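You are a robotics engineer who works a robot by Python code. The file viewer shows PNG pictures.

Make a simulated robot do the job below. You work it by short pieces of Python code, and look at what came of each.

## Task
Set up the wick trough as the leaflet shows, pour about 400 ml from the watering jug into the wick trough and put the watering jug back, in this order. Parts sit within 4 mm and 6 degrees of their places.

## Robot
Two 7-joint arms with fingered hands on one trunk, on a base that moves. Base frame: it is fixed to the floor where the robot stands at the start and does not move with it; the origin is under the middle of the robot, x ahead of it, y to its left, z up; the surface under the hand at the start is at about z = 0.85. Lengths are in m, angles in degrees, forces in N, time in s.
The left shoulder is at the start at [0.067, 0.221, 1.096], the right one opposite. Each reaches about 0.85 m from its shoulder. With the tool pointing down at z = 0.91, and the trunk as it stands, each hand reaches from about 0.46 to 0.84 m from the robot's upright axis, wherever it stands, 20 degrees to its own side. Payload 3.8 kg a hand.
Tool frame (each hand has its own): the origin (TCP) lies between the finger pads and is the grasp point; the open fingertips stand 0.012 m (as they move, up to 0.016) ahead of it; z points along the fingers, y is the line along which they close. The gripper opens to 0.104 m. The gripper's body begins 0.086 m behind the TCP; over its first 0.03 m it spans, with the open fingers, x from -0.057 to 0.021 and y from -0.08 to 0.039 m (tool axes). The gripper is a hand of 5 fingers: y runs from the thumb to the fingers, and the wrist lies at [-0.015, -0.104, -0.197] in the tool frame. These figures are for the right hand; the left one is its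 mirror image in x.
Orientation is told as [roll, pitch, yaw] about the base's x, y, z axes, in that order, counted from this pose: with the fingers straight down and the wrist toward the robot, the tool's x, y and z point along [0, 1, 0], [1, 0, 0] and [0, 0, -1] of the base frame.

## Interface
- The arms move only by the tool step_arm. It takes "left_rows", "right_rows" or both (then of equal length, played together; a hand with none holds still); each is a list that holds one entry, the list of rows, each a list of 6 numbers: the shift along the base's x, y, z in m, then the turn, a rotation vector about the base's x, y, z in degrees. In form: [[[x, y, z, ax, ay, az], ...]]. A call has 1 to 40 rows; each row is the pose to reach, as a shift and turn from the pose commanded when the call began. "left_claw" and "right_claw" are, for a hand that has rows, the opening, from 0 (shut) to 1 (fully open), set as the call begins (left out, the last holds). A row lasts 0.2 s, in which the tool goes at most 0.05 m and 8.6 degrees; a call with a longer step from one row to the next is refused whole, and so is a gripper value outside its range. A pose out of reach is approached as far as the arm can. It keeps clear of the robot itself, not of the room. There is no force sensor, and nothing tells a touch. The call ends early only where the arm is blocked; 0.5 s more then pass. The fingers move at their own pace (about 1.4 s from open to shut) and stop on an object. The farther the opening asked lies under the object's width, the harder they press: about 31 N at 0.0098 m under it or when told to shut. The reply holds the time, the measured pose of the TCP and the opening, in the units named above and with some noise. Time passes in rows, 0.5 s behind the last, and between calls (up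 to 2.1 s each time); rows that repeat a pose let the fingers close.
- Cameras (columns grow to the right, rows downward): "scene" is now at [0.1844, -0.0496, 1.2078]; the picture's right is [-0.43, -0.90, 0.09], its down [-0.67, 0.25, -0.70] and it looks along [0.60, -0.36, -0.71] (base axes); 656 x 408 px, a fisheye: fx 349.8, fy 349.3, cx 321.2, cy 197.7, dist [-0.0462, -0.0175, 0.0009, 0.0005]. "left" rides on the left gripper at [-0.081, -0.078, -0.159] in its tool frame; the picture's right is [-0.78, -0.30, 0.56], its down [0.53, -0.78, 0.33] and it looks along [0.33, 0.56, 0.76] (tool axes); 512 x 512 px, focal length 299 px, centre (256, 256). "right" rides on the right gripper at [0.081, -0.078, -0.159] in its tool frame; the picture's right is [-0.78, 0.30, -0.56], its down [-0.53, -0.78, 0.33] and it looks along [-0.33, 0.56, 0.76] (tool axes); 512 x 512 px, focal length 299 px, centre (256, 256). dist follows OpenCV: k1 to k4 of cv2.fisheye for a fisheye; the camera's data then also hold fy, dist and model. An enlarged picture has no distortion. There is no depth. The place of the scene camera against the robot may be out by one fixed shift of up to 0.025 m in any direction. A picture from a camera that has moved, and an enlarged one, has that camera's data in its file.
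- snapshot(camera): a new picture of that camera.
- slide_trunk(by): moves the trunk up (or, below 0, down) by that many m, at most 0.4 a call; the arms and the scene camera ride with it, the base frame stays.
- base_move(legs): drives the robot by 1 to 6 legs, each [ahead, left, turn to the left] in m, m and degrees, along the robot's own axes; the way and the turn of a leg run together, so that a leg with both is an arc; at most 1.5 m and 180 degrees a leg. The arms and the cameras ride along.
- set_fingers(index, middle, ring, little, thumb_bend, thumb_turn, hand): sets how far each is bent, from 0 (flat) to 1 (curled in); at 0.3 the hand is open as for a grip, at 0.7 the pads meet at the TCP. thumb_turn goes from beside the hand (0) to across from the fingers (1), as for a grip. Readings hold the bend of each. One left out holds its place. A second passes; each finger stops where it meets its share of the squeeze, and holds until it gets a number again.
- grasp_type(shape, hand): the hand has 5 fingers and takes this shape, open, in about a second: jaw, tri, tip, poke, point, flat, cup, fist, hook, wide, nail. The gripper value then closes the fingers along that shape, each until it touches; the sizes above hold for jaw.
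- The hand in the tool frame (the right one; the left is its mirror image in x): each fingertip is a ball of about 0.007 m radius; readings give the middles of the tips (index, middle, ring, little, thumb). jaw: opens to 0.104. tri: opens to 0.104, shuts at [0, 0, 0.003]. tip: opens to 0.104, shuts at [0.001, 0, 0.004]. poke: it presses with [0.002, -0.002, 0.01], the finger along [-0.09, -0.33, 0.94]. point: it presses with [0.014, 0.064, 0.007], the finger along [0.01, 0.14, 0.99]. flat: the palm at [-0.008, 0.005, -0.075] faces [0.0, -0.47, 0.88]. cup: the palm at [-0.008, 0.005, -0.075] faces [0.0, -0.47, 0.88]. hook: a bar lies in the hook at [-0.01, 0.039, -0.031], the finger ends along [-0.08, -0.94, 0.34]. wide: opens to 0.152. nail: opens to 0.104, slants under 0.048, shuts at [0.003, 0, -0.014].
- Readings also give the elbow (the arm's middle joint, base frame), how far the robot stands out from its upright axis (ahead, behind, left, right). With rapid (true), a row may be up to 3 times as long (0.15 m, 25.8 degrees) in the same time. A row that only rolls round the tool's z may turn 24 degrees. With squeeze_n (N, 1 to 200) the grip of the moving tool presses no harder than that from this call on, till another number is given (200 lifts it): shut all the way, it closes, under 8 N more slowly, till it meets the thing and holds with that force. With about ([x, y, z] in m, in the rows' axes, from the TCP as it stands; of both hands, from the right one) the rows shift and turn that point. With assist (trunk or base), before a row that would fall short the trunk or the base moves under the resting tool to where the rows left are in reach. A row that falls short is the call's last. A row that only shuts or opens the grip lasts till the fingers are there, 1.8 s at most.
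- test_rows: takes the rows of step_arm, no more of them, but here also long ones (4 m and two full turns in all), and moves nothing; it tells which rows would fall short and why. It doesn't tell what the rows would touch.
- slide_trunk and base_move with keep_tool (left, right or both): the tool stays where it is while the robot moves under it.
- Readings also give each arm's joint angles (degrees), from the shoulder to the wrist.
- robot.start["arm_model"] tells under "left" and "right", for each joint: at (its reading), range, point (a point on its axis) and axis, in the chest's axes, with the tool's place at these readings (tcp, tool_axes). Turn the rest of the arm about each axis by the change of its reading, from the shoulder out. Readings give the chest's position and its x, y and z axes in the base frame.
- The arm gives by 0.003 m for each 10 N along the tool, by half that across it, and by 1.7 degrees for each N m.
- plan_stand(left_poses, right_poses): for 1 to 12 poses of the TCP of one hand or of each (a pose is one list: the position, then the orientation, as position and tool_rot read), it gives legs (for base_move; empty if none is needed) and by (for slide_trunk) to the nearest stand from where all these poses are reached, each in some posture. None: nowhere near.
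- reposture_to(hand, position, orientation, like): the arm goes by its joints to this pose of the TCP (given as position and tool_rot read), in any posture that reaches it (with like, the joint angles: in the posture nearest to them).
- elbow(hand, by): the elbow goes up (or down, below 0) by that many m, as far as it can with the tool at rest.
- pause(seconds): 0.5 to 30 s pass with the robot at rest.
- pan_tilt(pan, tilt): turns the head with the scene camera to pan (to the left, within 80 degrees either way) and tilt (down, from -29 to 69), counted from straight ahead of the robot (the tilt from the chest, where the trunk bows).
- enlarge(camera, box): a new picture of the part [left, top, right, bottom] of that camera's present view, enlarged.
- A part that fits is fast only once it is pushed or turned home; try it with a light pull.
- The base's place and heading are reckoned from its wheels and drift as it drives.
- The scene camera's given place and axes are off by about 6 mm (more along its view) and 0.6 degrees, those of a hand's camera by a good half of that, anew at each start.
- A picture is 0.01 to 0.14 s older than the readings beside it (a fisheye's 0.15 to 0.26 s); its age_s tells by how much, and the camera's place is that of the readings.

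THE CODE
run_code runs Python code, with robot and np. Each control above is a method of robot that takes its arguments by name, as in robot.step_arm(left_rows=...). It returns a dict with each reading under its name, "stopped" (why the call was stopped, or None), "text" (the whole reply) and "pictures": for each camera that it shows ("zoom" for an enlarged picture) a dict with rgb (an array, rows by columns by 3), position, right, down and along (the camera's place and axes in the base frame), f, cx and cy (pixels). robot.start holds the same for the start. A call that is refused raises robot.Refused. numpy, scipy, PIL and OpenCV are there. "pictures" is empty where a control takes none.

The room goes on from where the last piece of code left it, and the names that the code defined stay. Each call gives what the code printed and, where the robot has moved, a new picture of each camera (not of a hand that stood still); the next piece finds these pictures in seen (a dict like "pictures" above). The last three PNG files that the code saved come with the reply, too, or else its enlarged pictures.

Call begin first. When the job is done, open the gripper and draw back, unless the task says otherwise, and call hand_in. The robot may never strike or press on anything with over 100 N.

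Request:
begin()

```text
The code runs in /workdir/runs/start0.
clock: 0.0
left_position: [0.5402, -0.0492, 1.2066]
left_tool_rot: [0.0, 0.0, 0.0]
left_width: 0.1037
left_shape: jaw
left_bend: [0.3, 0.3, 0.3, 0.3, 0.3, 0.97]
left_fingertips: [[-0.0064, 0.0577, 0.003], [0.0105, 0.0592, 0.0045], [0.028, 0.06, 0.0004], [0.0428, 0.057, -0.0198], [-0.0002, -0.0584, 0.0021]]
left_joint angles: [130.0, 6.8, -72.7, 68.8, -104.1, 101.8, -120.7]
left_elbow: [0.3203, 0.2257, 1.2426]
right_position: [0.3819, -0.4791, 1.3035]
right_tool_rot: [0.0, 0.0, 0.0]
right_width: 0.1038
right_shape: jaw
right_bend: [0.3, 0.3, 0.3, 0.3, 0.3, 0.97]
right_fingertips: [[0.0069, 0.0578, 0.0035], [-0.0103, 0.0599, 0.0039], [-0.0278, 0.0593, -0.0001], [-0.0428, 0.0577, -0.019], [0.0003, -0.0593, 0.0018]]
right_joint angles: [166.1, 70.3, -92.4, 74.3, 92.7, -115.2, 4.4]
right_elbow: [0.1266, -0.4888, 1.21]
trunk travel left (down, up): [-0.179, 0.278]
robot x, y, heading: [-0.0008, -0.0011, -0.0]
stands out: [0.617, 0.316, 0.302, 0.54]
chest position: [0.0281, -0.0004, 1.1035]
chest axes: [[0.9796, 0.0, -0.2008], [0.0, 1.0, 0.0001], [0.2008, -0.0001, 0.9796]]
head pan, tilt: [-25.9, 35.3]
at 0 s; pictures: scene, right, left
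```

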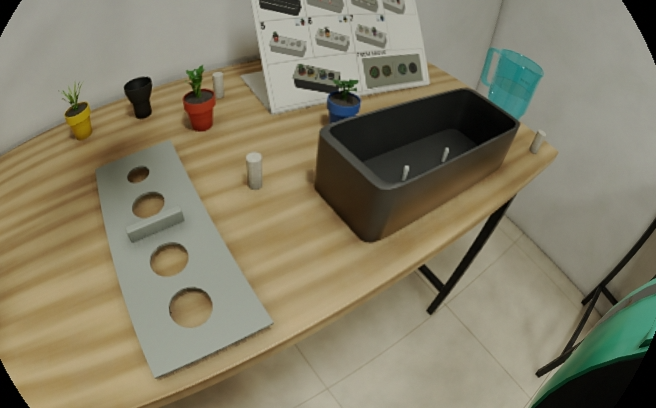

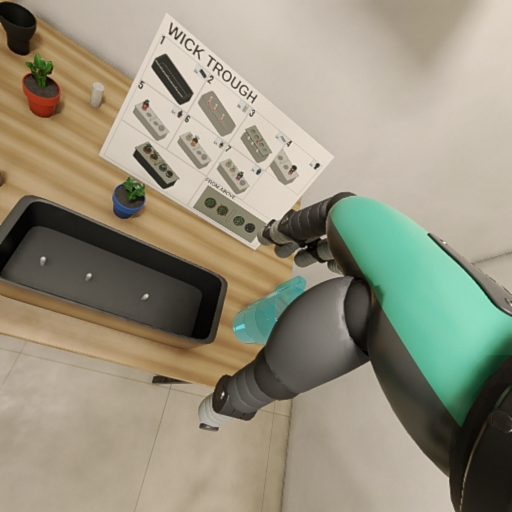

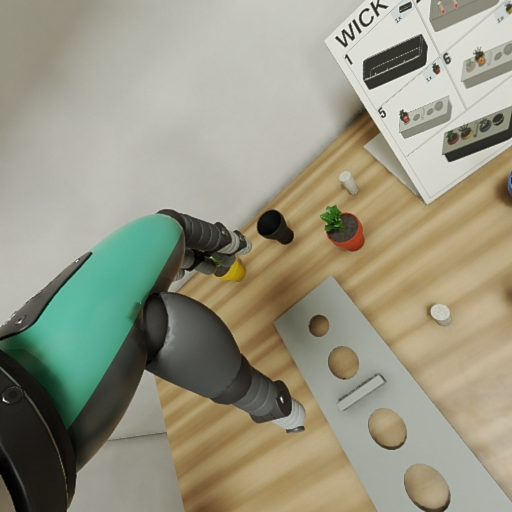

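```python
from PIL import Image
import cv2
print(robot.start.keys())
print(robot.start["arm_model"])
for k,v in robot.start['pictures'].items():
    print(k,{a:b for a,b in v.items() if a!='rgb'})
z=robot.enlarge(camera='right',box=[90,5,340,255])
print({a:b for a,b in z['pictures']['zoom'].items() if a!='rgb'}, z['pictures']['zoom']['rgb'].shape)
```

```text
dict_keys(['stopped', 'text', 'clock', 'left_position', 'left_tool_rot', 'left_width', 'left_shape', 'left_bend', 'left_fingertips', 'left_joint angles', 'left_elbow', 'right_position', 'right_tool_rot', 'right_width', 'right_shape', 'right_bend', 'right_fingertips', 'right_joint angles', 'right_elbow', 'trunk travel left (down, up)', 'robot x, y, heading', 'stands out', 'chest position', 'chest axes', 'head pan, tilt', 'pictures', 'arm_model'])
{'left': {'at': [129.99, 6.77, -72.74, 68.83, -104.08, 101.8, -120.7], 'range': [[-66.0, 170.0], [-23.0, 147.0], [-147.0, 147.0], [2.0, 144.0], [-164.0, 164.0], [-115.0, 115.0], [-172.0, 172.0]], 'point': [[0.0397, 0.1522, 0.0002], [0.0397, 0.2212, 0.0002], [0.1063, 0.2316, 0.0561], [0.2587, 0.2277, 0.1955], [0.2994, 0.1527, 0.2634], [0.3389, -0.035, 0.3772], [0.3802, -0.035, 0.3408]], 'axis': [[0.0, -1.0, 0.0001], [-0.6429, 0.0001, 0.766], [-0.7606, -0.118, -0.6384], [0.6407, -0.2947, -0.709], [-0.1773, 0.8416, -0.5101], [0.5688, 0.5106, 0.6448], [-0.75, 0.0, 0.6615]], 'slides': [False, False, False, False, False, False, False], 'tcp': [0.4809, -0.05, 0.2049], 'tool_axes': [[-0.0001, 1.0, -0.0001], [0.9796, 0.0001, 0.2008], [0.2008, -0.0001, -0.9796]]}, 'right': {'at': [166.15, 70.29, -92.44, 74.29, 92.7, -115.17, 4.4], 'range': [[-66.0, 170.0], [-23.0, 147.0], [-147.0, 147.0], [2.0, 144.0], [-164.0, 164.0], [-115.0, 115.0], [-172.0, 172.0]], 'point': [[0.0397, -0.1519, 0.0002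], [0.0397, -0.221, 0.0002], [0.0467, -0.3034, 0.0289], [0.0711, -0.4859, 0.1226], [0.1004, -0.5081, 0.2253], [0.1625, -0.4926, 0.4389], [0.2037, -0.4926, 0.4025]], 'axis': [[0.0, -1.0, 0.0001], [0.971, -0.0001, -0.2391], [0.0806, -0.9414, 0.3276], [-0.9605, 0.0144, 0.2779], [0.2782, 0.0696, 0.958], [0.0508, -0.997, 0.0576], [0.7498, 0.0, -0.6616]], 'slides': [False, False, False, False, False, False, False], 'tcp': [0.3044, -0.4776, 0.2666], 'tool_axes': [[0.0, 1.0, -0.0001], [0.9797, 0.0, 0.2007], [0.2007, -0.0001, -0.9797]]}}
scene {'position': array([ 0.1844, -0.0496,  1.2078]), 'right': array([-0.4281, -0.8995,  0.0876]), 'down': array([-0.6725,  0.2523, -0.6957]), 'along': array([ 0.6037, -0.3568, -0.7129]), 'f': 349.8, 'cx': 321.2, 'cy': 197.7, 'fy': 349.3, 'dist': array([-0.0462, -0.0175,  0.0009,  0.0005]), 'model': 'fisheye', 'age_s': 0.213}
right {'position': array([ 0.3029, -0.3964,  1.4616]), 'right': array([ 0.2963, -0.7752,  0.558 ]), 'down': array([-0.777 , -0.5353, -0.3311]), 'along': array([ 0.5554, -0.3354, -0.7609]), 'f': 299.3, 'cx': 256.0, 'cy': 256.0, 'age_s': 0.113}
left {'position': array([ 0.4626, -0.1312,  1.3657]), 'right': array([-0.2964, -0.7747, -0.5587]), 'down': array([-0.7773,  0.5355, -0.3301]), 'along': array([ 0.5548,  0.3365, -0.7609]), 'f': 299.3, 'cx': 256.0, 'cy': 256.0, 'age_s': 0.113}
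{'position': array([ 0.3029, -0.3964,  1.4616]), 'right': array([ 0.2963, -0.7752,  0.558 ]), 'down': array([-0.777 , -0.5353, -0.3311]), 'along': array([ 0.5554, -0.3354, -0.7609]), 'f': 612.9, 'cx': 340.0, 'cy': 514.0, 'age_s': 0.113} (512, 512, 3)
at 0 s; pictures: 002_zoom.png
```

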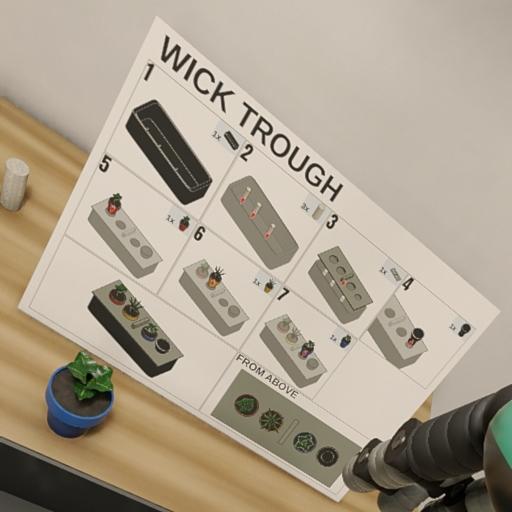

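```python
from scipy.spatial.transform import Rotation as Rot
def ray(p,u,v):
    if p.get('model')=='fisheye':
        K=np.array([[p['f'],0,p['cx']],[0,p['fy'],p['cy']],[0,0,1.]])
        x,y=cv2.fisheye.undistortPoints(np.array([[[u,v]]],float),K,np.array(p['dist'],float))[0,0]
    else:
        x,y=(u-p['cx'])/p['f'],(v-p['cy'])/p.get('fy',p['f'])
    d=x*np.array(p['right'])+y*np.array(p['down'])+np.array(p['along'])
    return np.array(p['position']),d/np.linalg.norm(d)
def onz(p,u,v,z):
    o,d=ray(p,u,v); return o+d*(z-o[2])/d[2]
def proj(p,X):
    X=np.atleast_2d(X)-np.array(p['position'])
    c=np.stack([X@p['right'],X@p['down'],X@p['along']],1)
    if p.get('model')=='fisheye':
        r=np.hypot(c[:,0],c[:,1]); th=np.arctan2(r,c[:,2]); k=p['dist']
        td=th*(1+k[0]*th**2+k[1]*th**4+k[2]*th**6+k[3]*th**8)
        s=td/np.maximum(r,1e-9)
        return np.stack([p['cx']+p['f']*c[:,0]*s,p['cy']+p['fy']*c[:,1]*s],1)
    return np.stack([p['cx']+p['f']*c[:,0]/c[:,2],p['cy']+p.get('fy',p['f'])*c[:,1]/c[:,2]],1)
def tri(*obs):
    A=np.zeros((3,3));b=np.zeros(3);R=[]
    for p,u,v in obs:
        o,d=ray(p,u,v);M=np.eye(3)-np.outer(d,d);A+=M;b+=M@o;R.append((o,M))
    X=np.linalg.solve(A,b)
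    return X,[round(float(np.linalg.norm(M@(X-o))),4) for o,M in R]
def zoom(cam,box):
    return robot.enlarge(camera=cam,box=[int(b) for b in box])['pictures']['zoom']
def save(im,name): Image.fromarray(im).save(name)
np.set_printoptions(precision=4,suppress=True,linewidth=160)
S0=robot.start['pictures']
# mosaic
Z0=z['pictures']['zoom']
corn=np.array([[155,17],[501,312],[340,502],[17,309]],np.float32)
cornN=(corn-[Z0['cx'],Z0['cy']])/Z0['f']
W,H=1800,1300
Hm=cv2.getPerspectiveTransform(np.array([[0,0],[W,0],[W,H],[0,H]],np.float32),cornN.astype(np.float32))
out=np.zeros((H,W,3),np.uint8)
for x0 in (95,175,255):
  for y0 in (8,88,168):
    p=zoom('right',[x0,y0,x0+86,y0+86])
    K=np.array([[p['f'],0,p['cx']],[0,p['f'],p['cy']],[0,0,1]])
    w=cv2.warpPerspective(p['rgb'],K@Hm,(W,H),flags=cv2.WARP_INVERSE_MAP|cv2.INTER_CUBIC)
    m=cv2.warpPerspective(np.ones((512,512),np.uint8),K@Hm,(W,H),flags=cv2.WARP_INVERSE_MAP|cv2.INTER_NEAREST)
    m=cv2.erode(m,np.ones((7,7),np.uint8))>0
    out[m]=w[m]
save(out,'leaf.png')
```

```text
at 0 s; pictures: leaf.png
```

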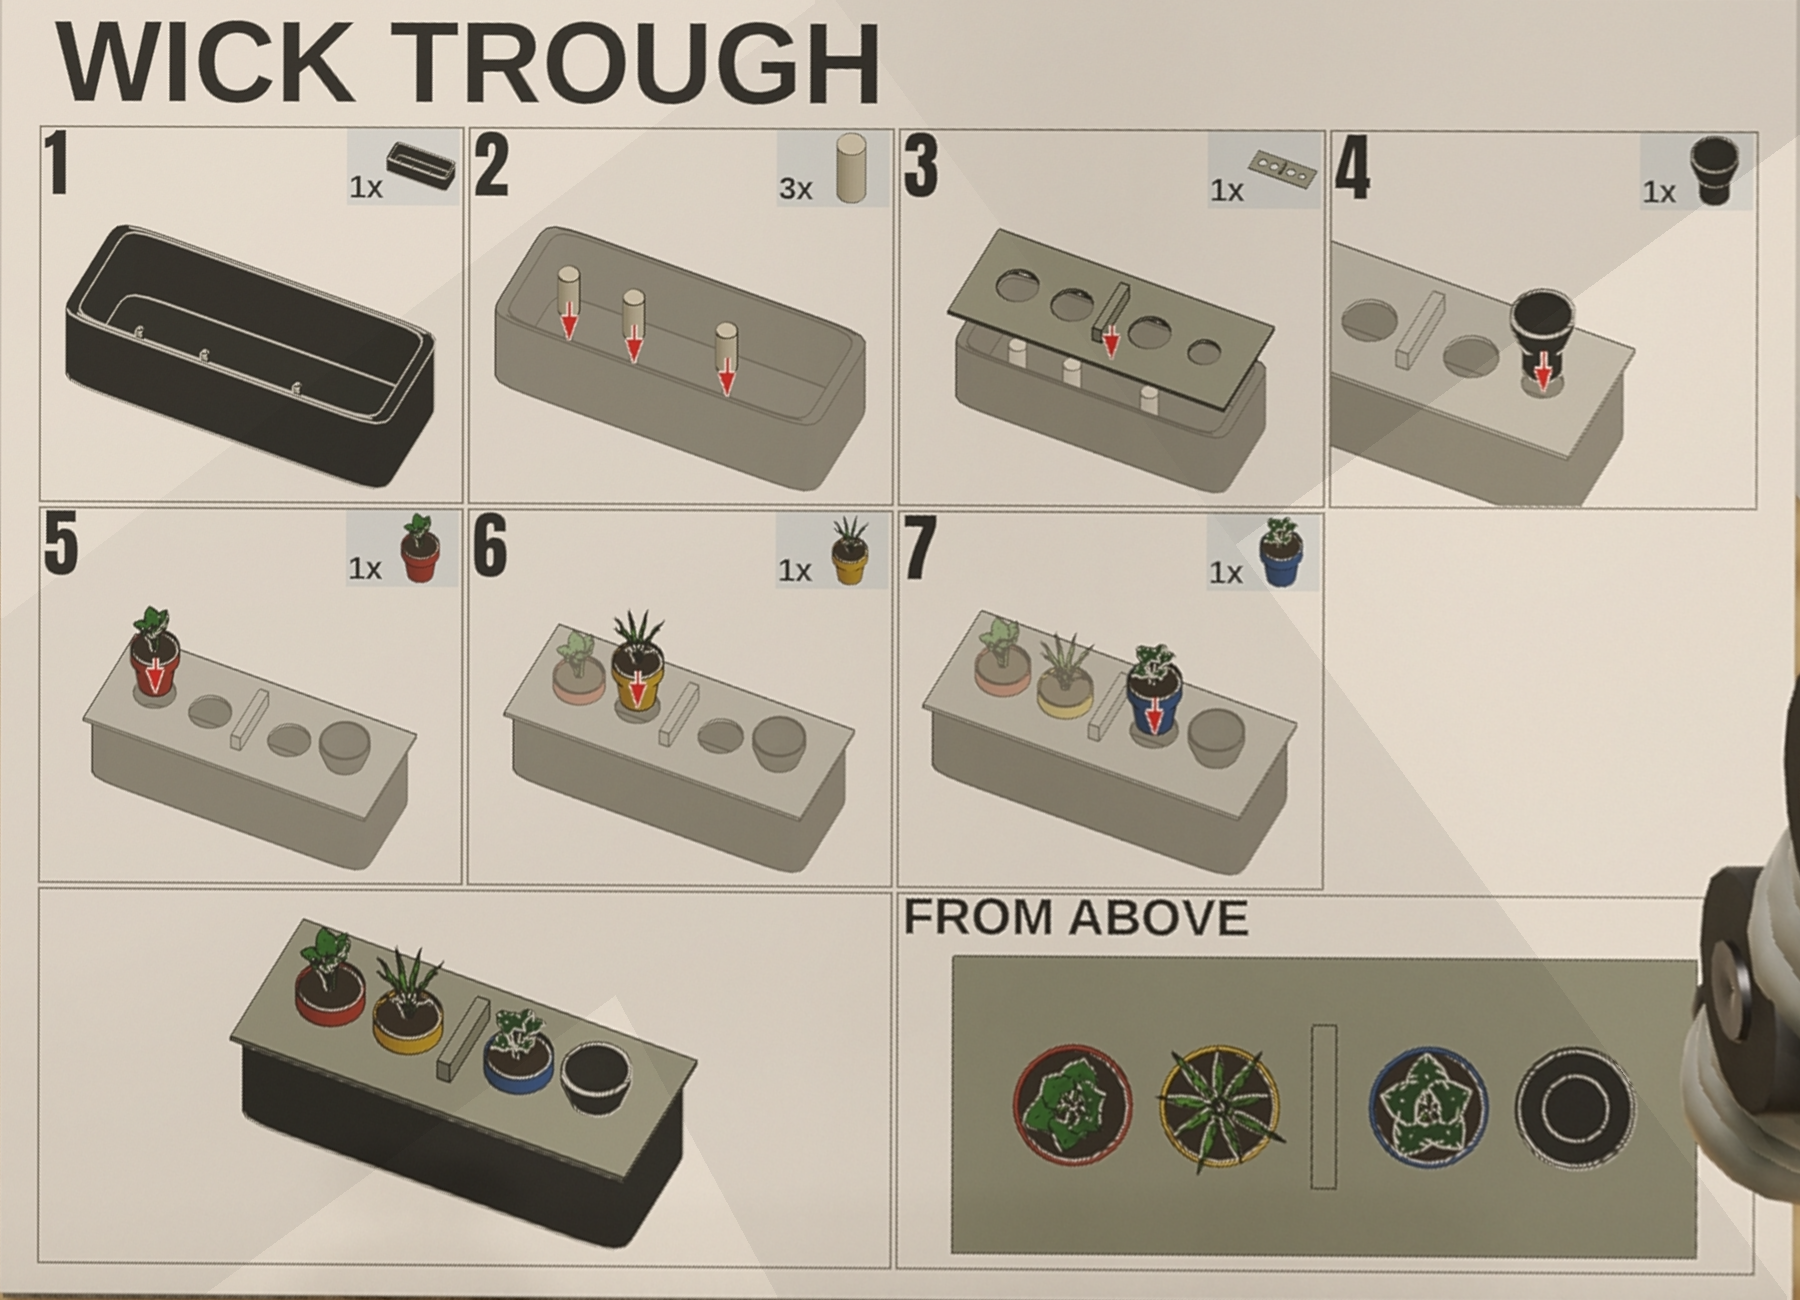

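```python
Zs={}
Zs['tr']=zoom('scene',[305,60,565,250]); 
Zs['lid']=zoom('scene',[60,130,300,390])
Zs['pots']=zoom('scene',[50,40,250,160])
for k in Zs: print(k,Zs[k]['rgb'].shape); save(Zs[k]['rgb'],k+'.png')
```

```text
tr (656, 656, 3)
lid (656, 656, 3)
pots (656, 656, 3)
at 0 s; pictures: tr.png, lid.png, pots.png
```

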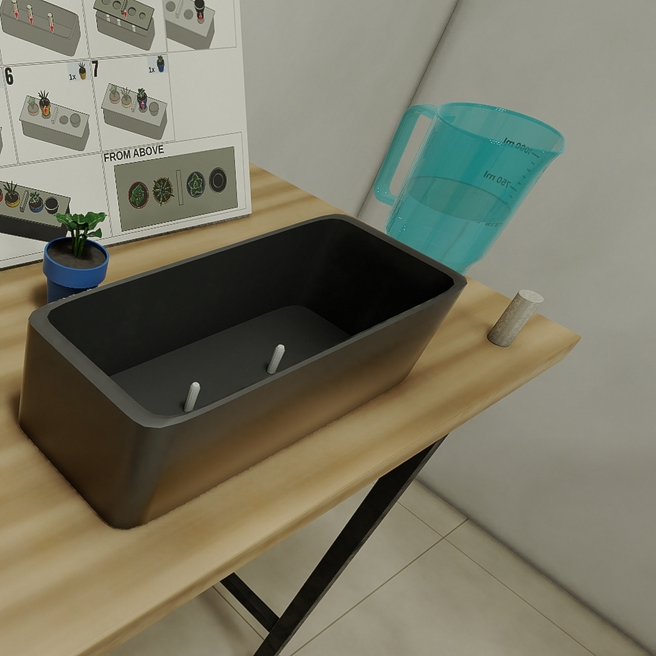

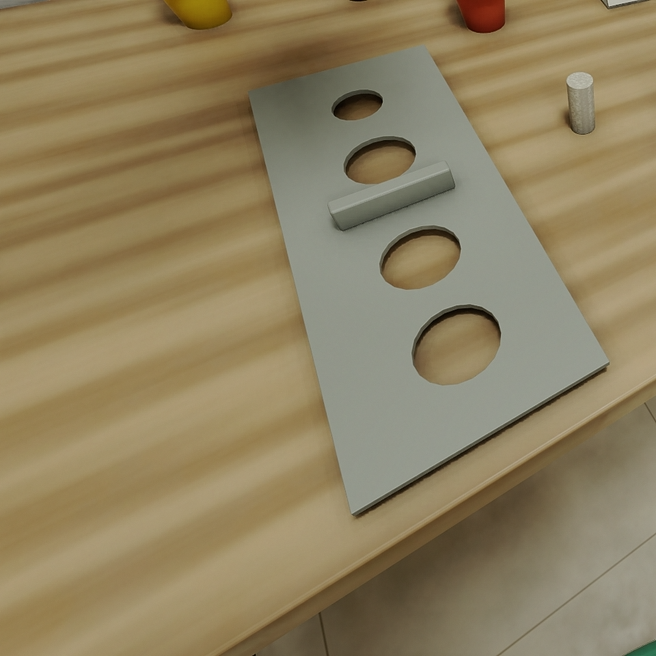

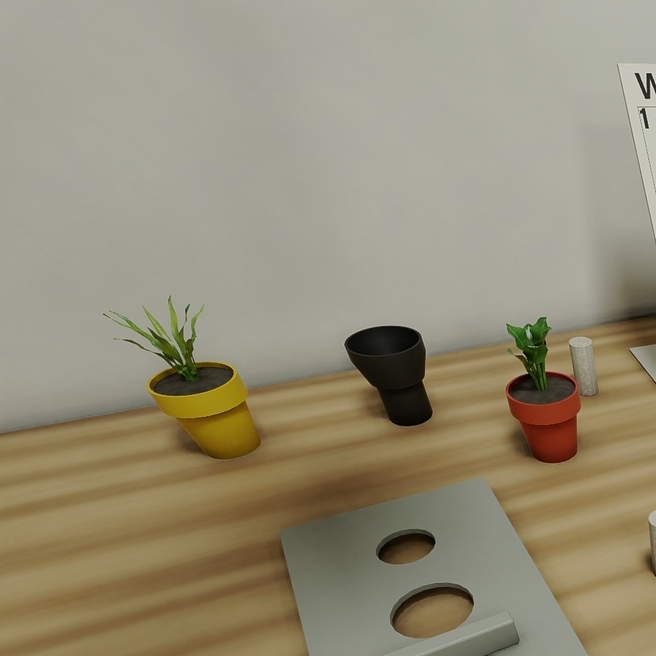

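```python
Zs['r1']=zoom('right',[0,130,240,370]); 
Zs['r2']=zoom('right',[0,0,130,130]); 
Zs['l1']=zoom('left',[210,140,470,400])
for k in ['r1','r2','l1']: save(Zs[k]['rgb'],k+'.png')
```

```text
at 0 s; pictures: r1.png, r2.png, l1.png
```

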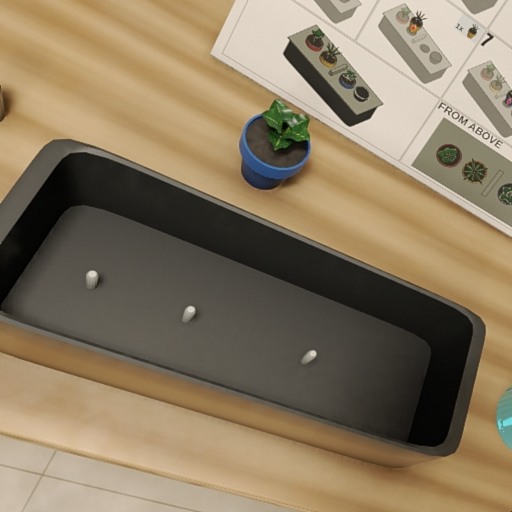

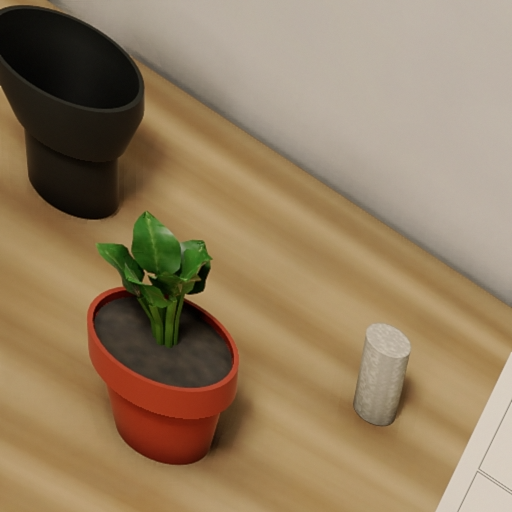

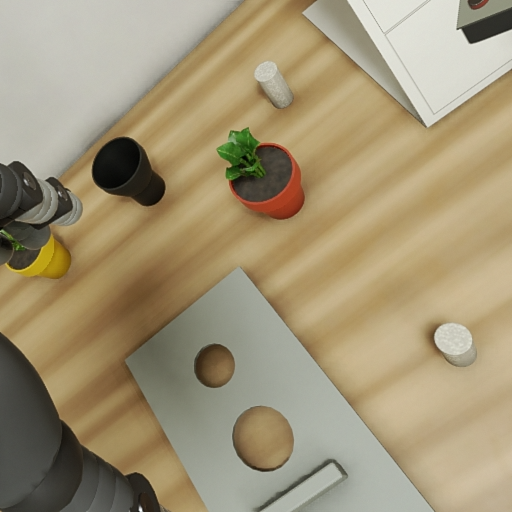

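```python
print('wick far top',tri((Zs['r2'],387,341),(Zs['l1'],266,71)), tri((Zs['r2'],387,341),(Zs['l1'],266,71),(Zs['pots'],580,342)))
print('wick near top',tri((Zs['l1'],453,338),(Zs['lid'],579,79)))
print('leaf corner',tri((Zs['r1'],211,56),(Zs['l1'],427,127)))
print('funnel top',tri((Zs['r2'],68,58),(Zs['l1'],117,164)),tri((Zs['pots'],383,340),(Zs['l1'],117,164)))
print('red top',tri((Zs['r2'],163,338),(Zs['l1'],261,173)),tri((Zs['pots'],541,387),(Zs['l1'],261,173)))
print('lid corners',tri((Zs['lid'],425,46),(Zs['l1'],239,267)),tri((Zs['lid'],249,91),(Zs['l1'],125,360)))
print('pegs',tri((Zs['r1'],190,309),(Zs['tr'],196,384)),tri((Zs['r1'],312,353),(Zs['tr'],281,346)))
print('blue',tri((Zs['r1'],276,143),(Zs['tr'],76,255)))
for n,uv in dict(a=(352,513),b=(608,364),c=(425,46),d=(249,91)).items(): print(n,onz(Zs['lid'],*uv,0.86))
print('wick3',onz(Zs['tr'],501,338,0.85),'table corner',onz(Zs['tr'],580,338,0.85), onz(Zs['tr'],100,640,0.85))
for uv in [(60,140),(484,320),(452,452),(0,320)]: print(onz(Zs['r1'],*uv,0.95))
print('jug',onz(S0['right'],250,328,0.85), onz(Zs['tr'],440,260,0.85))
print('yellow',onz(Zs['pots'],232,445,0.85))
```

```text
wick far top (array([ 0.8415, -0.1528,  0.8997]), [0.0036, 0.0036]) (array([ 0.841 , -0.1541,  0.899 ]), [0.0043, 0.0034, 0.003])
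wick near top (array([ 0.5538, -0.1489,  0.897 ]), [0.0016, 0.0016])
leaf corner (array([ 0.7293, -0.2328,  0.8463]), [0.0029, 0.0029])
funnel top (array([0.8364, 0.0111, 0.9253]), [0.0048, 0.0048]) (array([0.832 , 0.0116, 0.9232]), [0.0007, 0.0007])
red top (array([ 0.7408, -0.1007,  0.914 ]), [0.0032, 0.0032]) (array([ 0.7393, -0.1007,  0.9102]), [0.0013, 0.0013])
lid corners (array([ 0.698 , -0.0364,  0.8581]), [0.0022, 0.0022]) (array([0.6747, 0.1074, 0.8599]), [0.001, 0.001])
pegs (array([ 0.4799, -0.3651,  0.8802]), [0.0049, 0.0049]) (array([ 0.4963, -0.4686,  0.8807]), [0.0051, 0.0051])
blue (array([ 0.646 , -0.3405,  0.9073]), [0.0039, 0.0039])
a [0.3059 0.0488 0.86  ]
b [ 0.3273 -0.0948  0.86  ]
c [ 0.694  -0.0386  0.86  ]
d [0.6739 0.1063 0.86  ]
wick3 [ 0.4525 -0.7458  0.85  ] table corner [ 0.4226 -0.834   0.85  ] [ 0.3231 -0.1961  0.85  ]
[ 0.5254 -0.2305  0.95  ]
[ 0.5851 -0.5805  0.95  ]
[ 0.4604 -0.6008  0.95  ]
[ 0.3999 -0.2812  0.95  ]
jug [ 0.5632 -0.7185  0.85  ] [ 0.5896 -0.8171  0.85  ]
yellow [0.8227 0.1511 0.85  ]
at 0 s; pictures: none, as the robot has not moved
```

```python
ims=[]
for pan,tilt in [(-75,35),(-60,65),(0,66),(40,30)]:
    r=robot.pan_tilt(pan=pan,tilt=tilt)
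    p=r['pictures']['scene'] if 'scene' in r['pictures'] else robot.snapshot(camera='scene')['pictures']['scene']
    ims.append(p)
save(np.vstack([np.hstack([ims[0]['rgb'],ims[1]['rgb']]),np.hstack([ims[2]['rgb'],ims[3]['rgb']])]),'around.png')
r=robot.pan_tilt(pan=-10,tilt=0)
print(r['text'])
```

```text
clock: 7.7
left_position: [0.5402, -0.0492, 1.2066]
left_tool_rot: [0.0, 0.0, 0.0]
left_width: 0.1037
left_shape: jaw
left_bend: [0.3, 0.3, 0.3, 0.3, 0.3, 0.97]
left_fingertips: [[-0.0064, 0.0577, 0.003], [0.0105, 0.0592, 0.0045], [0.028, 0.06, 0.0004], [0.0428, 0.057, -0.0198], [-0.0002, -0.0584, 0.0021]]
left_joint angles: [130.0, 6.8, -72.7, 68.8, -104.1, 101.8, -120.7]
left_elbow: [0.3203, 0.2257, 1.2426]
right_position: [0.3819, -0.4791, 1.3035]
right_tool_rot: [0.0, 0.0, 0.0]
right_width: 0.1038
right_shape: jaw
right_bend: [0.3, 0.3, 0.3, 0.3, 0.3, 0.97]
right_fingertips: [[0.0069, 0.0578, 0.0035], [-0.0103, 0.0599, 0.0039], [-0.0278, 0.0593, -0.0001], [-0.0428, 0.0577, -0.019], [0.0003, -0.0593, 0.0018]]
right_joint angles: [166.1, 70.3, -92.4, 74.3, 92.7, -115.2, 4.4]
right_elbow: [0.1266, -0.4888, 1.21]
trunk travel left (down, up): [-0.179, 0.278]
robot x, y, heading: [-0.0008, -0.0011, -0.0]
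stands out: [0.617, 0.316, 0.302, 0.54]
chest position: [0.0281, -0.0005, 1.1035]
chest axes: [[0.9796, 0.0, -0.2007], [0.0, 1.0, 0.0001], [0.2007, -0.0001, 0.9796]]
head pan, tilt: [-10.0, 0.0]
at 8 s; pictures: scene, around.png
```

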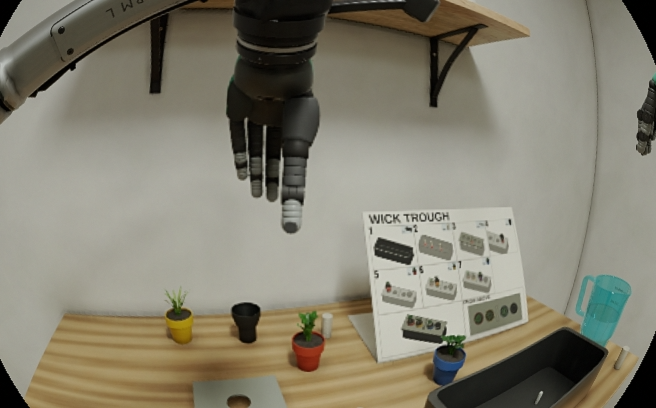

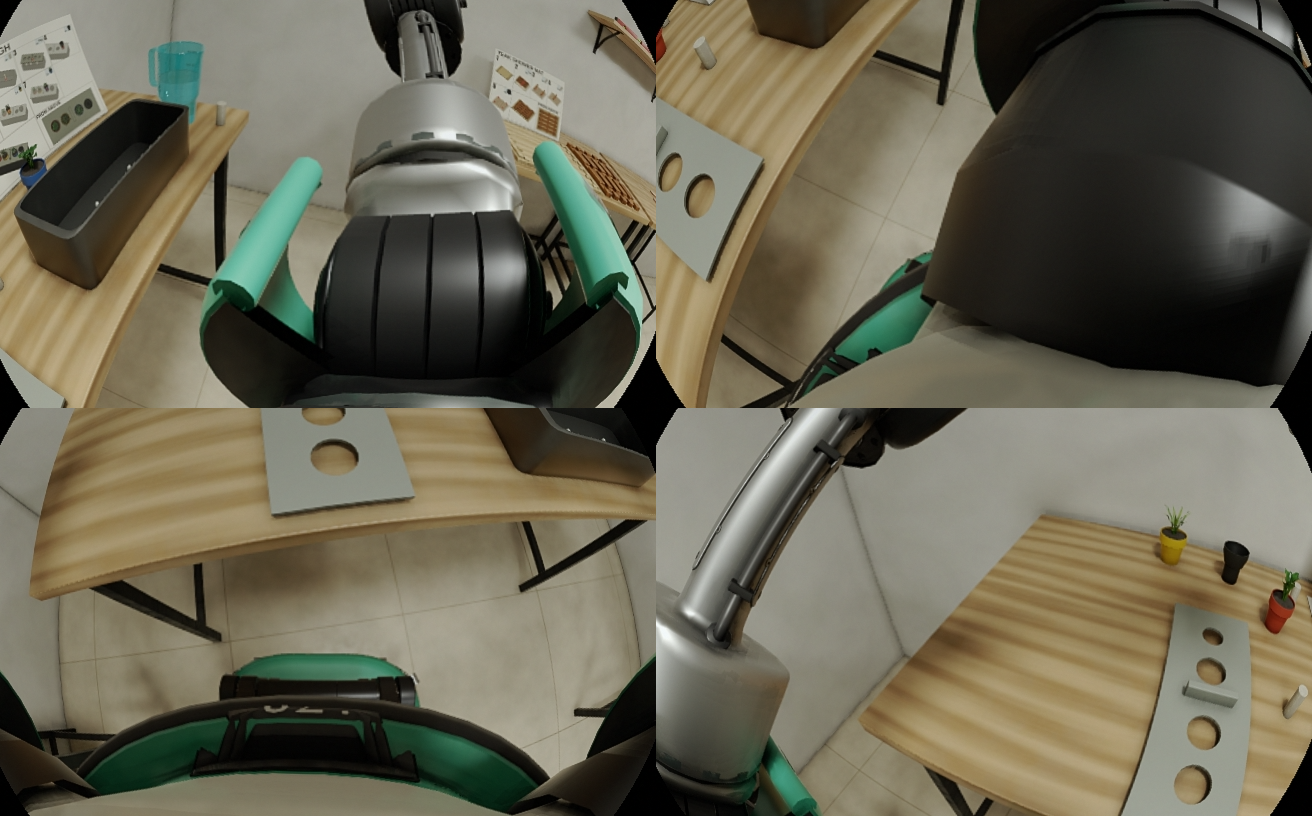

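```python
p=seen['scene']
print(p['position'])
# wall: through table back edge
a=onz(p,66,314,0.85); b=onz(p,526,297,0.85); print('table back',a,b)
n=np.array([0.989,0.148,0]); dw=(n@a+n@b)/2+0.02; print(n@a,n@b)
def onplane(p,u,v,n,dw):
    o,d=ray(p,u,v); return o+d*(dw-n@o)/(n@d)
print('bracket',onplane(p,434,105,n,dw),onplane(p,434,38,n,dw),onplane(p,155,92,n,dw),onplane(p,470,45,n,dw))
zs=onplane(p,434,38,n,dw)[2]
print('shelf corner',onz(p,529,36,zs))
print('legs',onz(ims[2],220,232,0),onz(ims[2],521,181,0),onz(ims[2],578,304,0),onz(S0['scene'],430,313,0),onz(S0['scene'],538,375,0))
print('table corners',onz(ims[2],30,185,.85),onz(ims[0],249,112,.85), 'other table',onz(ims[0],505,123,.85),onz(ims[0],640,215,.85))
print('base front',onz(ims[2],320,246,.3))
print('wall right',onz(ims[0],270,192,0),onz(ims[0],340,210,0))

R0=np.array([[0,1,0],[1,0,0],[0,0,-1.]]).T
def Rof(rpy): return Rot.from_euler('xyz',rpy,degrees=True).as_matrix()@R0
def rpyof(R): return Rot.from_matrix(R@R0.T).as_euler('xyz',degrees=True)
def rv(v): return Rot.from_rotvec(v,degrees=True).as_matrix()
last=dict(r)
CMD={h:(np.array(last[h+'_position']),Rof(last[h+'_tool_rot'])) for h in ('left','right')}
def upd(r):
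    global last
    last.update({k:v for k,v in r.items() if k not in('pictures',)})
    return r
def meas(h): return np.array(last[h+'_position']),Rof(last[h+'_tool_rot'])
def sync(h=None):
    for k in ([h] if h else ['left','right']): CMD[k]=meas(k)
def mkrows(h,way,step=0.03,ang=6.0,start=None):
    p0,Q0=start or CMD[h]; p,Q=p0,Q0; rows=[]
    for w in way:
        pt=np.array(w[0],float) if w[0] is not None else p
        Qt=Q if (len(w)<2 or w[1] is None) else (Rof(w[1]) if np.shape(w[1])==(3,) else w[1])
        st=w[2] if len(w)>2 else step
        d=Rot.from_matrix(Qt@Q.T).as_rotvec(degrees=True)
        n=max(1,int(np.ceil(max(np.linalg.norm(pt-p)/st,np.linalg.norm(d)/ang)-1e-6)))
        for i in range(1,n+1):
            pi=p+(pt-p)*i/n; Qi=rv(d*i/n)@Q
            rows.append((pi,Qi))
        p,Q=pt,Qt
    return rows
def rel(rows,p0,Q0): return [list(map(float,np.r_[p-p0,Rot.from_matrix(Q@Q0.T).as_rotvec(degrees=True)])) for p,Q in rows]
def st(h,r=None):
    r=r or last
    print(h,'pos',r[h+'_position'],'rot',r[h+'_tool_rot'],'w',r[h+'_width'],'err mm',np.round((meas(h)[0]-CMD[h][0])*1000,1),'J',r[h+'_joint angles'],'elb',r[h+'_elbow'],'stop',r.get('stopped'),'t',r['clock'])
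def play(h,rows,claw=None,quiet=False,**kw):
    for i in range(0,len(rows),40):
        ch=rows[i:i+40]
        a={h+'_rows':[rel(ch,*CMD[h])]}
        if claw is not None and i==0: a[h+'_claw']=float(claw)
        r=upd(robot.step_arm(**a,**kw))
        if r['stopped'] or 'short' in r['text']:
            print('!!',r['stopped'],[l for l in r['text'].split('\n') if 'short' in l]); sync(h); st(h); raise RuntimeError('stopped')
        CMD[h]=ch[-1]
    if not quiet: st(h)
    return r
def go(h,*way,claw=None,step=0.03,ang=6.0,hold=0,quiet=False,**kw):
    rows=mkrows(h,way,step,ang); rows+= [rows[-1]]*hold
    return play(h,rows,claw,quiet,**kw)
def test(h,*way):
    rows=mkrows(h,way,0.05,8.5)
    if len(rows)>40: rows=[rows[i] for i in np.linspace(0,len(rows)-1,40).astype(int)]
    r=robot.test_rows(**{h+'_rows':[rel(rows,*CMD[h])]}); print(r['text']); return r
def snap(c): return robot.snapshot(camera=c)['pictures'][c]
t=test('left',([0.554,-0.149,0.95],[0,0,0]))
print(t.keys())
```

```text
[ 0.2162 -0.0213  1.2772]
table back [0.8702 0.4899 0.85  ] [ 0.8661 -0.7522  0.85  ]
0.9331784505479512 0.7452447584870647
bracket [ 0.929  -0.4028  1.3466] [ 0.9289 -0.4019  1.5092] [0.8419 0.1794 1.3457] [ 0.9462 -0.5174  1.5182]
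shelf corner [ 0.7359 -0.5353  1.5092]
legs [0.2808 0.3503 0.    ] [ 0.4714 -0.7933  0.    ] [-0.0618 -1.0962  0.    ] [ 0.4658 -0.7881  0.    ] [-0.065  -1.0682  0.    ]
table corners [0.2316 0.3873 0.85  ] [ 0.4247 -0.8367  0.85  ] other table [-0.3886 -1.4622  0.85  ] [-1.1532 -1.1989  0.85  ]
base front [0.2139 0.0032 0.3   ]
wall right [ 0.5809 -1.6092  0.    ] [ 0.1739 -1.6533  0.    ]
every row is in reach
left fingertips at the last pose, as now bent (base frame): [[0.612, -0.156, 0.948], [0.613, -0.139, 0.947], [0.614, -0.122, 0.951], [0.611, -0.107, 0.97], [0.495, -0.15, 0.949]]
dict_keys(['stopped', 'text', 'every row is in reach', 'left fingertips at the last pose, as now bent (base frame)', 'pictures'])
at 8 s; pictures: scene
```

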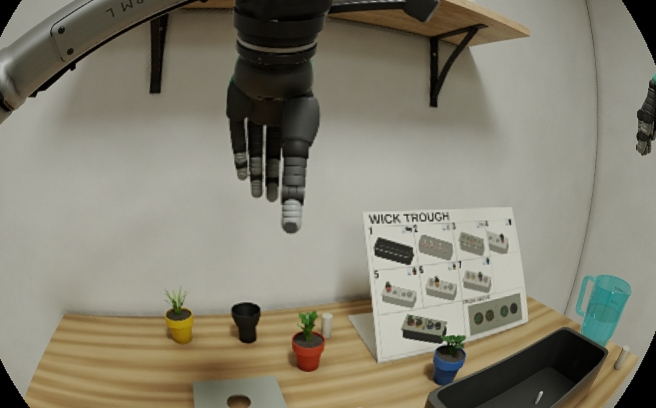

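```python
test('left',([0.56,0.28,1.12],[0,0,0]))
test('right',([0.55,-0.25,1.12],[0,0,0]))
test('right',([0.55,-0.25,1.12],[0,0,0]),([0.55,-0.2,1.12],[0,0,90]))
```

```text
every row is in reach
left fingertips at the last pose, as now bent (base frame): [[0.618, 0.273, 1.118], [0.619, 0.29, 1.117], [0.62, 0.307, 1.121], [0.617, 0.322, 1.14], [0.501, 0.279, 1.119]]
every row is in reach
right fingertips at the last pose, as now bent (base frame): [[0.606, -0.243, 1.117], [0.607, -0.26, 1.116], [0.607, -0.277, 1.12], [0.605, -0.292, 1.139], [0.489, -0.249, 1.118]]
every row is in reach
right fingertips at the last pose, as now bent (base frame): [[0.542, -0.141, 1.117], [0.559, -0.14, 1.116], [0.576, -0.14, 1.12], [0.591, -0.142, 1.139], [0.548, -0.258, 1.118]]
at 8 s; pictures: scene
```

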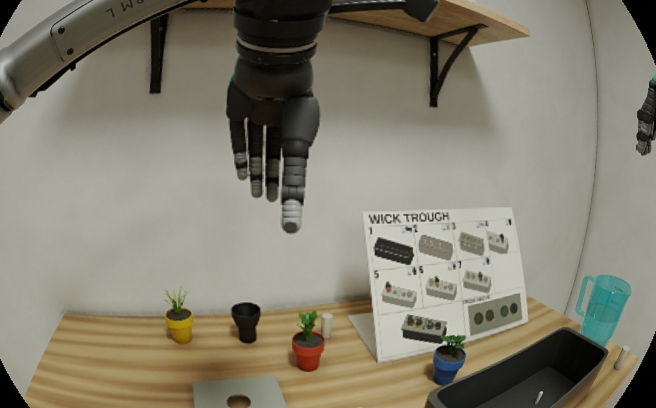

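```python
go('left',([0.56,0.28,1.12],[0,0,0]))
go('right',([0.55,-0.25,1.12],[0,0,0]))
RV=[last and snap('right')]
go('right',([0.55,-0.2,1.12],[0,0,90]))
RV.append(snap('right'))
upd(robot.pan_tilt(pan=-25,tilt=8))
ims=[]
for sh in ['jaw','tri','tip']:
    upd(robot.grasp_type(shape=sh,hand='right'))
    r=go('right',(None,None),claw=0.2,hold=6,quiet=True)
    print(sh,r['right_width'],r['right_bend'],r['right_fingertips'])
    ims.append(np.vstack([cv2.resize(zoom('scene',[200,0,500,300])['rgb'],(512,512)),snap('right')['rgb']]))
save(np.hstack(ims),'shapes.png')
```

```text
left pos [0.5621, 0.2789, 1.1189] rot [0.0, 0.0, 0.0] w 0.1037 err mm [ 2.1 -1.1 -1.1] J [116.8, 60.7, -72.8, 97.7, -100.5, 89.6, -144.5] elb [0.227, 0.4619, 1.1521] stop None t 10.6
right pos [0.5466, -0.249, 1.1199] rot [0.0, 0.1, 0.0] w 0.1036 err mm [-3.4  1.  -0.1] J [136.3, 59.9, -94.4, 101.7, 87.5, -83.8, 41.9] elb [0.2095, -0.457, 1.1885] stop None t 13.9
right pos [0.548, -0.1974, 1.1194] rot [0.1, 0.0, 90.1] w 0.1036 err mm [-2.   2.6 -0.6] J [119.1, 44.1, -79.9, 67.7, 126.9, -96.3, -55.0] elb [0.2824, -0.4046, 1.1752] stop None t 17.5
jaw 0.0219 [0.62, 0.62, 0.62, 0.62, 0.62, 1.0] [[0.0062, 0.0184, 0.0031], [-0.011, 0.0181, 0.005], [-0.0271, 0.0177, -0.0001], [-0.0433, 0.0201, -0.0118], [0.0005, -0.0181, 0.0032]]
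tri 0.0203 [0.63, 0.62, 0.95, 0.96, 0.63, 1.0] [[0.0073, 0.0177, 0.0039], [-0.0093, 0.0183, 0.0045], [-0.0247, -0.0068, -0.055], [-0.0368, -0.0073, -0.0625], [0.0001, -0.0181, 0.0029]]
tip 0.0183 [0.62, 0.93, 0.95, 0.96, 0.62, 1.0] [[0.0004, 0.016, 0.0048], [-0.0091, -0.0044, -0.0475], [-0.0247, -0.0068, -0.055], [-0.0357, -0.0076, -0.0609], [0.0004, -0.0189, 0.0033]]
at 30 s; pictures: scene, right, left, shapes.png
```

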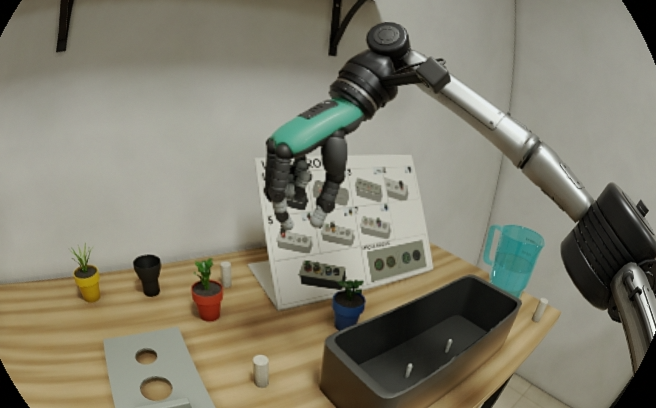

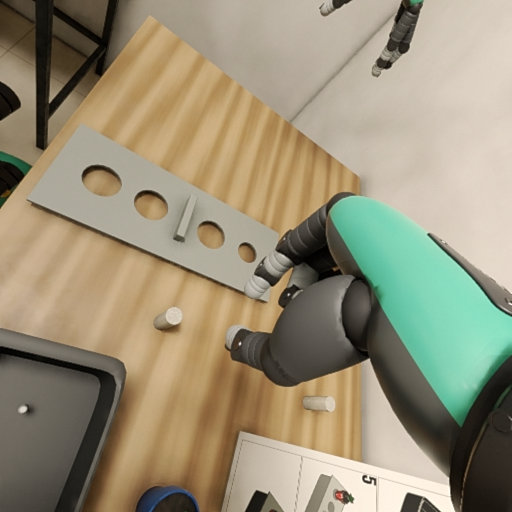

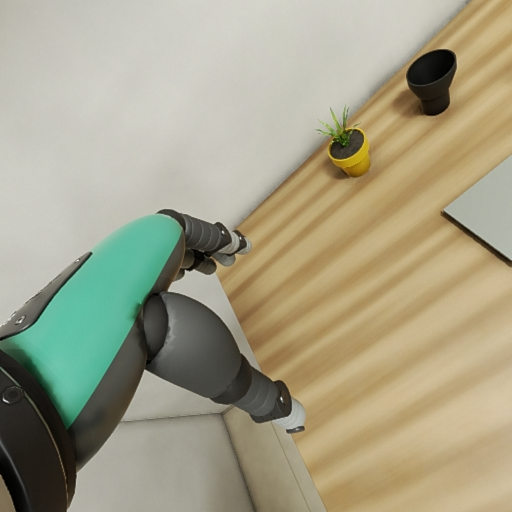

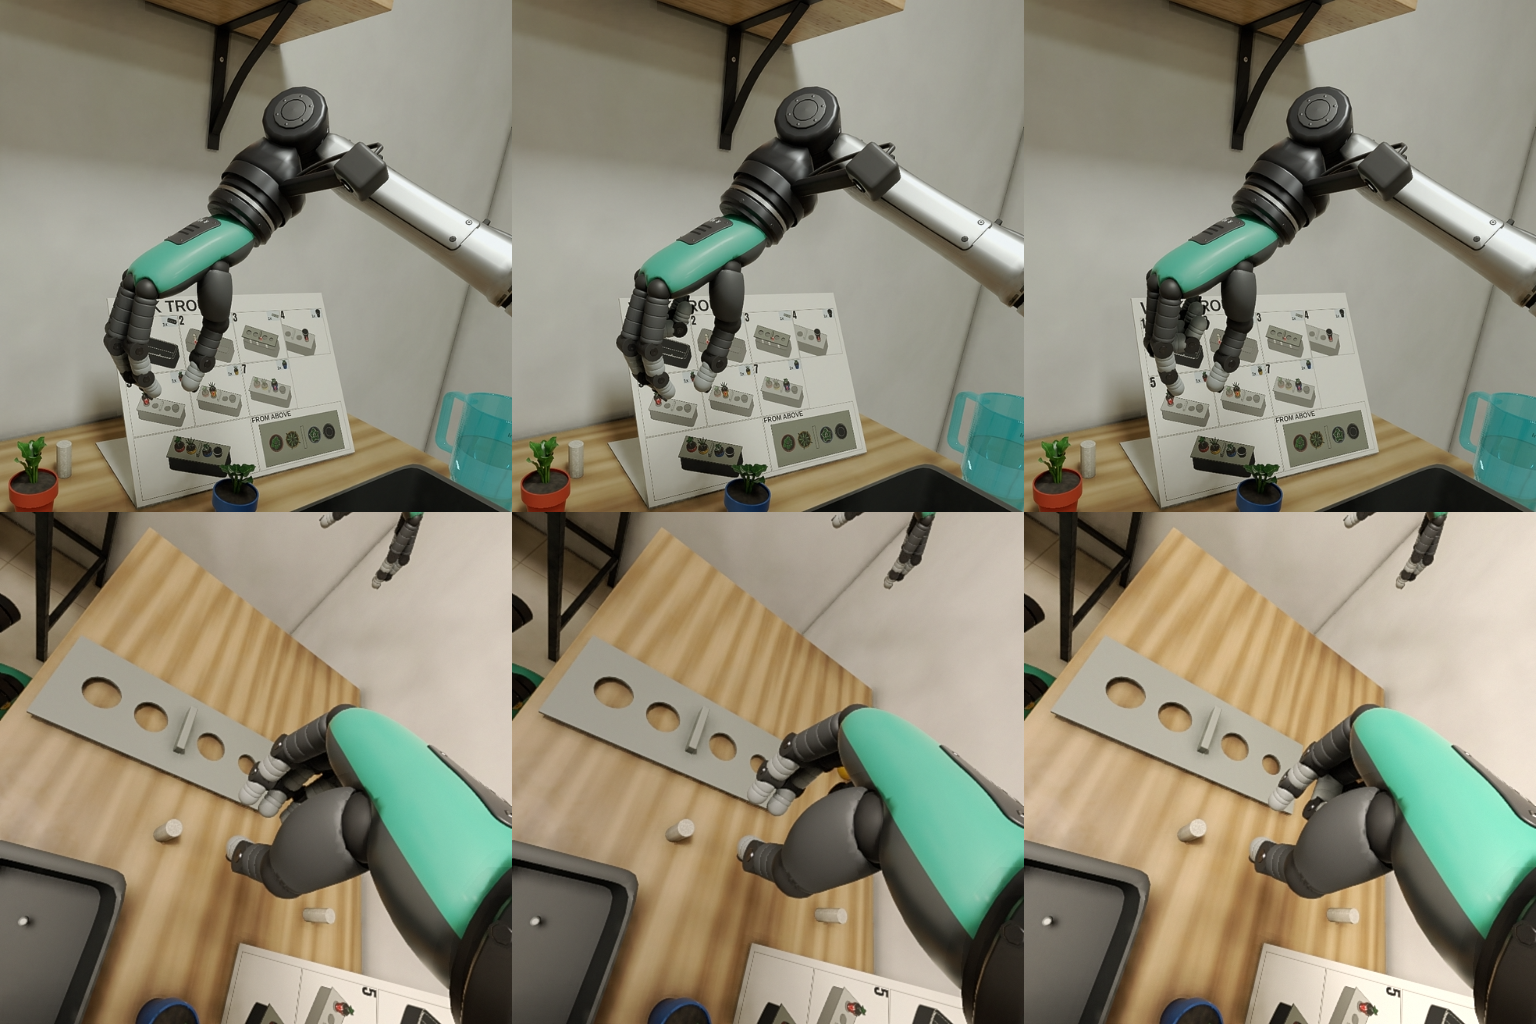

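```python
TEMPL=out.copy()
upd(robot.grasp_type(shape='tri',hand='right'))
def camtool(p,h):
    P,R=meas(h); return R.T@(p['position']-P), R.T@np.stack([p['right'],p['down'],p['along']],1)
p=snap('right'); print(camtool(p,'right'))
p=snap('right'); print(p['position'],p['along']); p=snap('right'); print(p['position'],p['along'])
poses=[([0.58,-0.3,1.10],[0,0,45]),([0.58,-0.4,1.10],[0,-30,20]),([0.58,-0.4,1.12],[0,0,-20]),([0.56,-0.45,1.12],[25,-30,0]),([0.58,-0.4,1.10],[-25,-20,20]),([0.55,-0.5,1.12],[0,-45,40])]
for P,o in poses:
    test('right',(P,o))
```

```text
(array([ 0.0813, -0.0783, -0.1577]), array([[-0.775 , -0.5361, -0.3343],
       [ 0.2971, -0.7763,  0.5559],
       [-0.5577,  0.3316,  0.761 ]]))
[ 0.4669 -0.2767  1.2771] [ 0.3331  0.5559 -0.7616]
[ 0.4669 -0.2767  1.2771] [ 0.333   0.5559 -0.7616]
every row is in reach
right fingertips at the last pose, as now bent (base frame): [[0.614, -0.251, 1.097], [0.626, -0.263, 1.096], [0.591, -0.321, 1.155], [0.598, -0.33, 1.161], [0.537, -0.34, 1.099]]
every row is in reach
right fingertips at the last pose, as now bent (base frame): [[0.625, -0.372, 1.127], [0.631, -0.389, 1.126], [0.555, -0.434, 1.144], [0.555, -0.445, 1.149], [0.531, -0.416, 1.07]]
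every row is in reach
right fingertips at the last pose, as now bent (base frame): [[0.637, -0.41, 1.117], [0.631, -0.427, 1.116], [0.563, -0.42, 1.175], [0.558, -0.43, 1.181], [0.523, -0.378, 1.119]]
every row is in reach
right fingertips at the last pose, as now bent (base frame): [[0.609, -0.439, 1.15], [0.613, -0.455, 1.143], [0.533, -0.495, 1.15], [0.531, -0.507, 1.151], [0.508, -0.448, 1.09]]
every row is in reach
right fingertips at the last pose, as now bent (base frame): [[0.63, -0.372, 1.114], [0.634, -0.389, 1.12], [0.552, -0.407, 1.154], [0.551, -0.416, 1.163], [0.527, -0.418, 1.079]]
every row is in reach
right fingertips at the last pose, as now bent (base frame): [[0.576, -0.464, 1.16], [0.588, -0.477, 1.159], [0.531, -0.546, 1.154], [0.534, -0.558, 1.157], [0.517, -0.525, 1.078]]
at 34 s; pictures: scene, right
```

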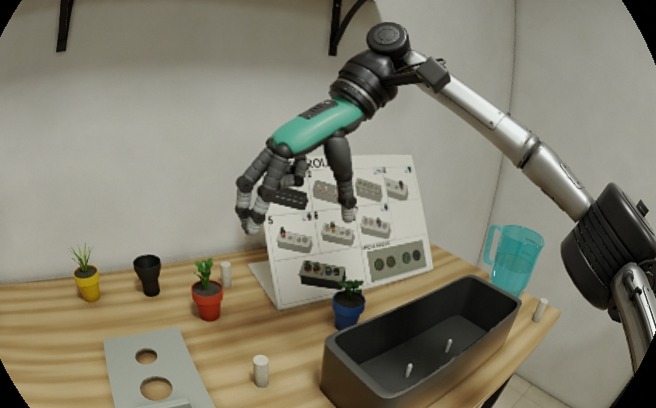

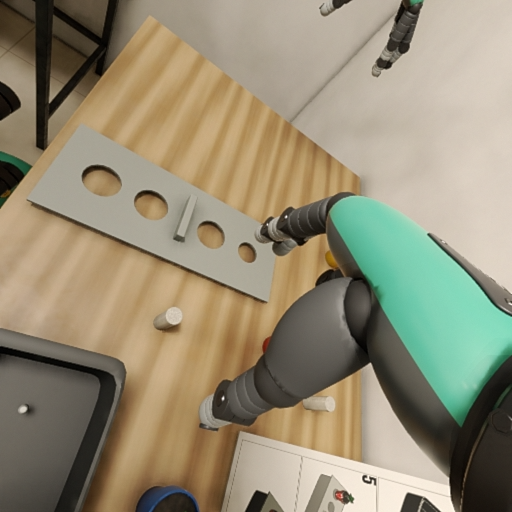

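```python
import time
def hires(cam,n=4):
    s=512//n; big=np.zeros((512*n,512*n,3),np.uint8)
    for i in range(n):
        for j in range(n):
            p=zoom(cam,[i*s,j*s,(i+1)*s,(j+1)*s]); big[j*512:(j+1)*512,i*512:(i+1)*512]=p['rgb']
            if i==0 and j==0: q=dict(p)
    q['rgb']=big; q['cam']=cam; q['tool']=meas(cam); q['J']=last[cam+'_joint angles']; q['chest']=(np.array(last['chest position']),np.array(last['chest axes']))
    return q
CAL=[]
t0=time.time()
go('right',(None,None),claw=0.1,hold=4,quiet=True)
for P,o in poses:
    go('right',(P,o),hold=2)
    q=hires('right',4); CAL.append(q); print(q['f'],q['cx'],q['cy'],camtool(q,'right')[0],time.time()-t0)
save(np.vstack([np.hstack([cv2.resize(q['rgb'],(512,512),interpolation=cv2.INTER_AREA) for q in CAL[i:i+3]]) for i in (0,3)]),'cal.png')
```

```text
right pos [0.5785, -0.2974, 1.1009] rot [0.2, 0.2, 44.8] w 0.0117 err mm [-1.5  2.6  0.9] J [120.2, 60.1, -83.6, 79.0, 109.9, -80.2, -22.2] elb [0.2265, -0.4624, 1.1623] stop None t 40.4
1197.1 1024.0 1024.0 [ 0.0826 -0.0799 -0.1576] 14.992577314376831
right pos [0.5786, -0.398, 1.1005] rot [0.0, -29.8, 20.2] w 0.0117 err mm [-1.4  2.   0.5] J [111.1, 89.4, -80.9, 100.6, 105.2, -42.7, -11.8] elb [0.0946, -0.514, 1.113] stop None t 42.5
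1197.1 1024.0 1024.0 [ 0.0802 -0.0807 -0.1599] 26.089011907577515
right pos [0.5791, -0.4004, 1.1212] rot [0.1, 0.1, -20.2] w 0.0117 err mm [-0.9 -0.4  1.2] J [119.5, 65.1, -79.0, 87.6, 72.3, -90.4, 38.9] elb [0.2016, -0.4739, 1.1623] stop None t 44.8
1197.1 1024.0 1024.0 [ 0.0828 -0.0799 -0.1582] 38.4569616317749
right pos [0.5596, -0.4487, 1.1212] rot [24.9, -29.7, 0.3] w 0.0117 err mm [-0.4  1.3  1.2] J [107.5, 93.8, -77.1, 93.3, 120.6, -44.0, -7.1] elb [0.0753, -0.5164, 1.1089] stop None t 46.9
1197.1 1024.0 1024.0 [ 0.0813 -0.0792 -0.158 ] 50.09848141670227
right pos [0.5776, -0.3999, 1.1004] rot [-25.0, -20.1, 20.1] w 0.0117 err mm [-2.4  0.1  0.4] J [106.1, 84.4, -72.1, 111.2, 66.6, -57.6, 8.0] elb [0.1222, -0.508, 1.1157] stop None t 49.1
1197.1 1024.0 1024.0 [ 0.0822 -0.0781 -0.1599] 62.8858757019043
right pos [0.5484, -0.4981, 1.1207] rot [0.0, -45.1, 39.9] w 0.0117 err mm [-1.6  1.9  0.7] J [101.8, 88.1, -75.9, 69.2, 158.1, -63.0, -70.0] elb [0.102, -0.5138, 1.1118] stop None t 51.4
1197.1 1024.0 1024.0 [ 0.0821 -0.0795 -0.1593] 74.74286580085754
at 51 s; pictures: scene, right, cal.png
```

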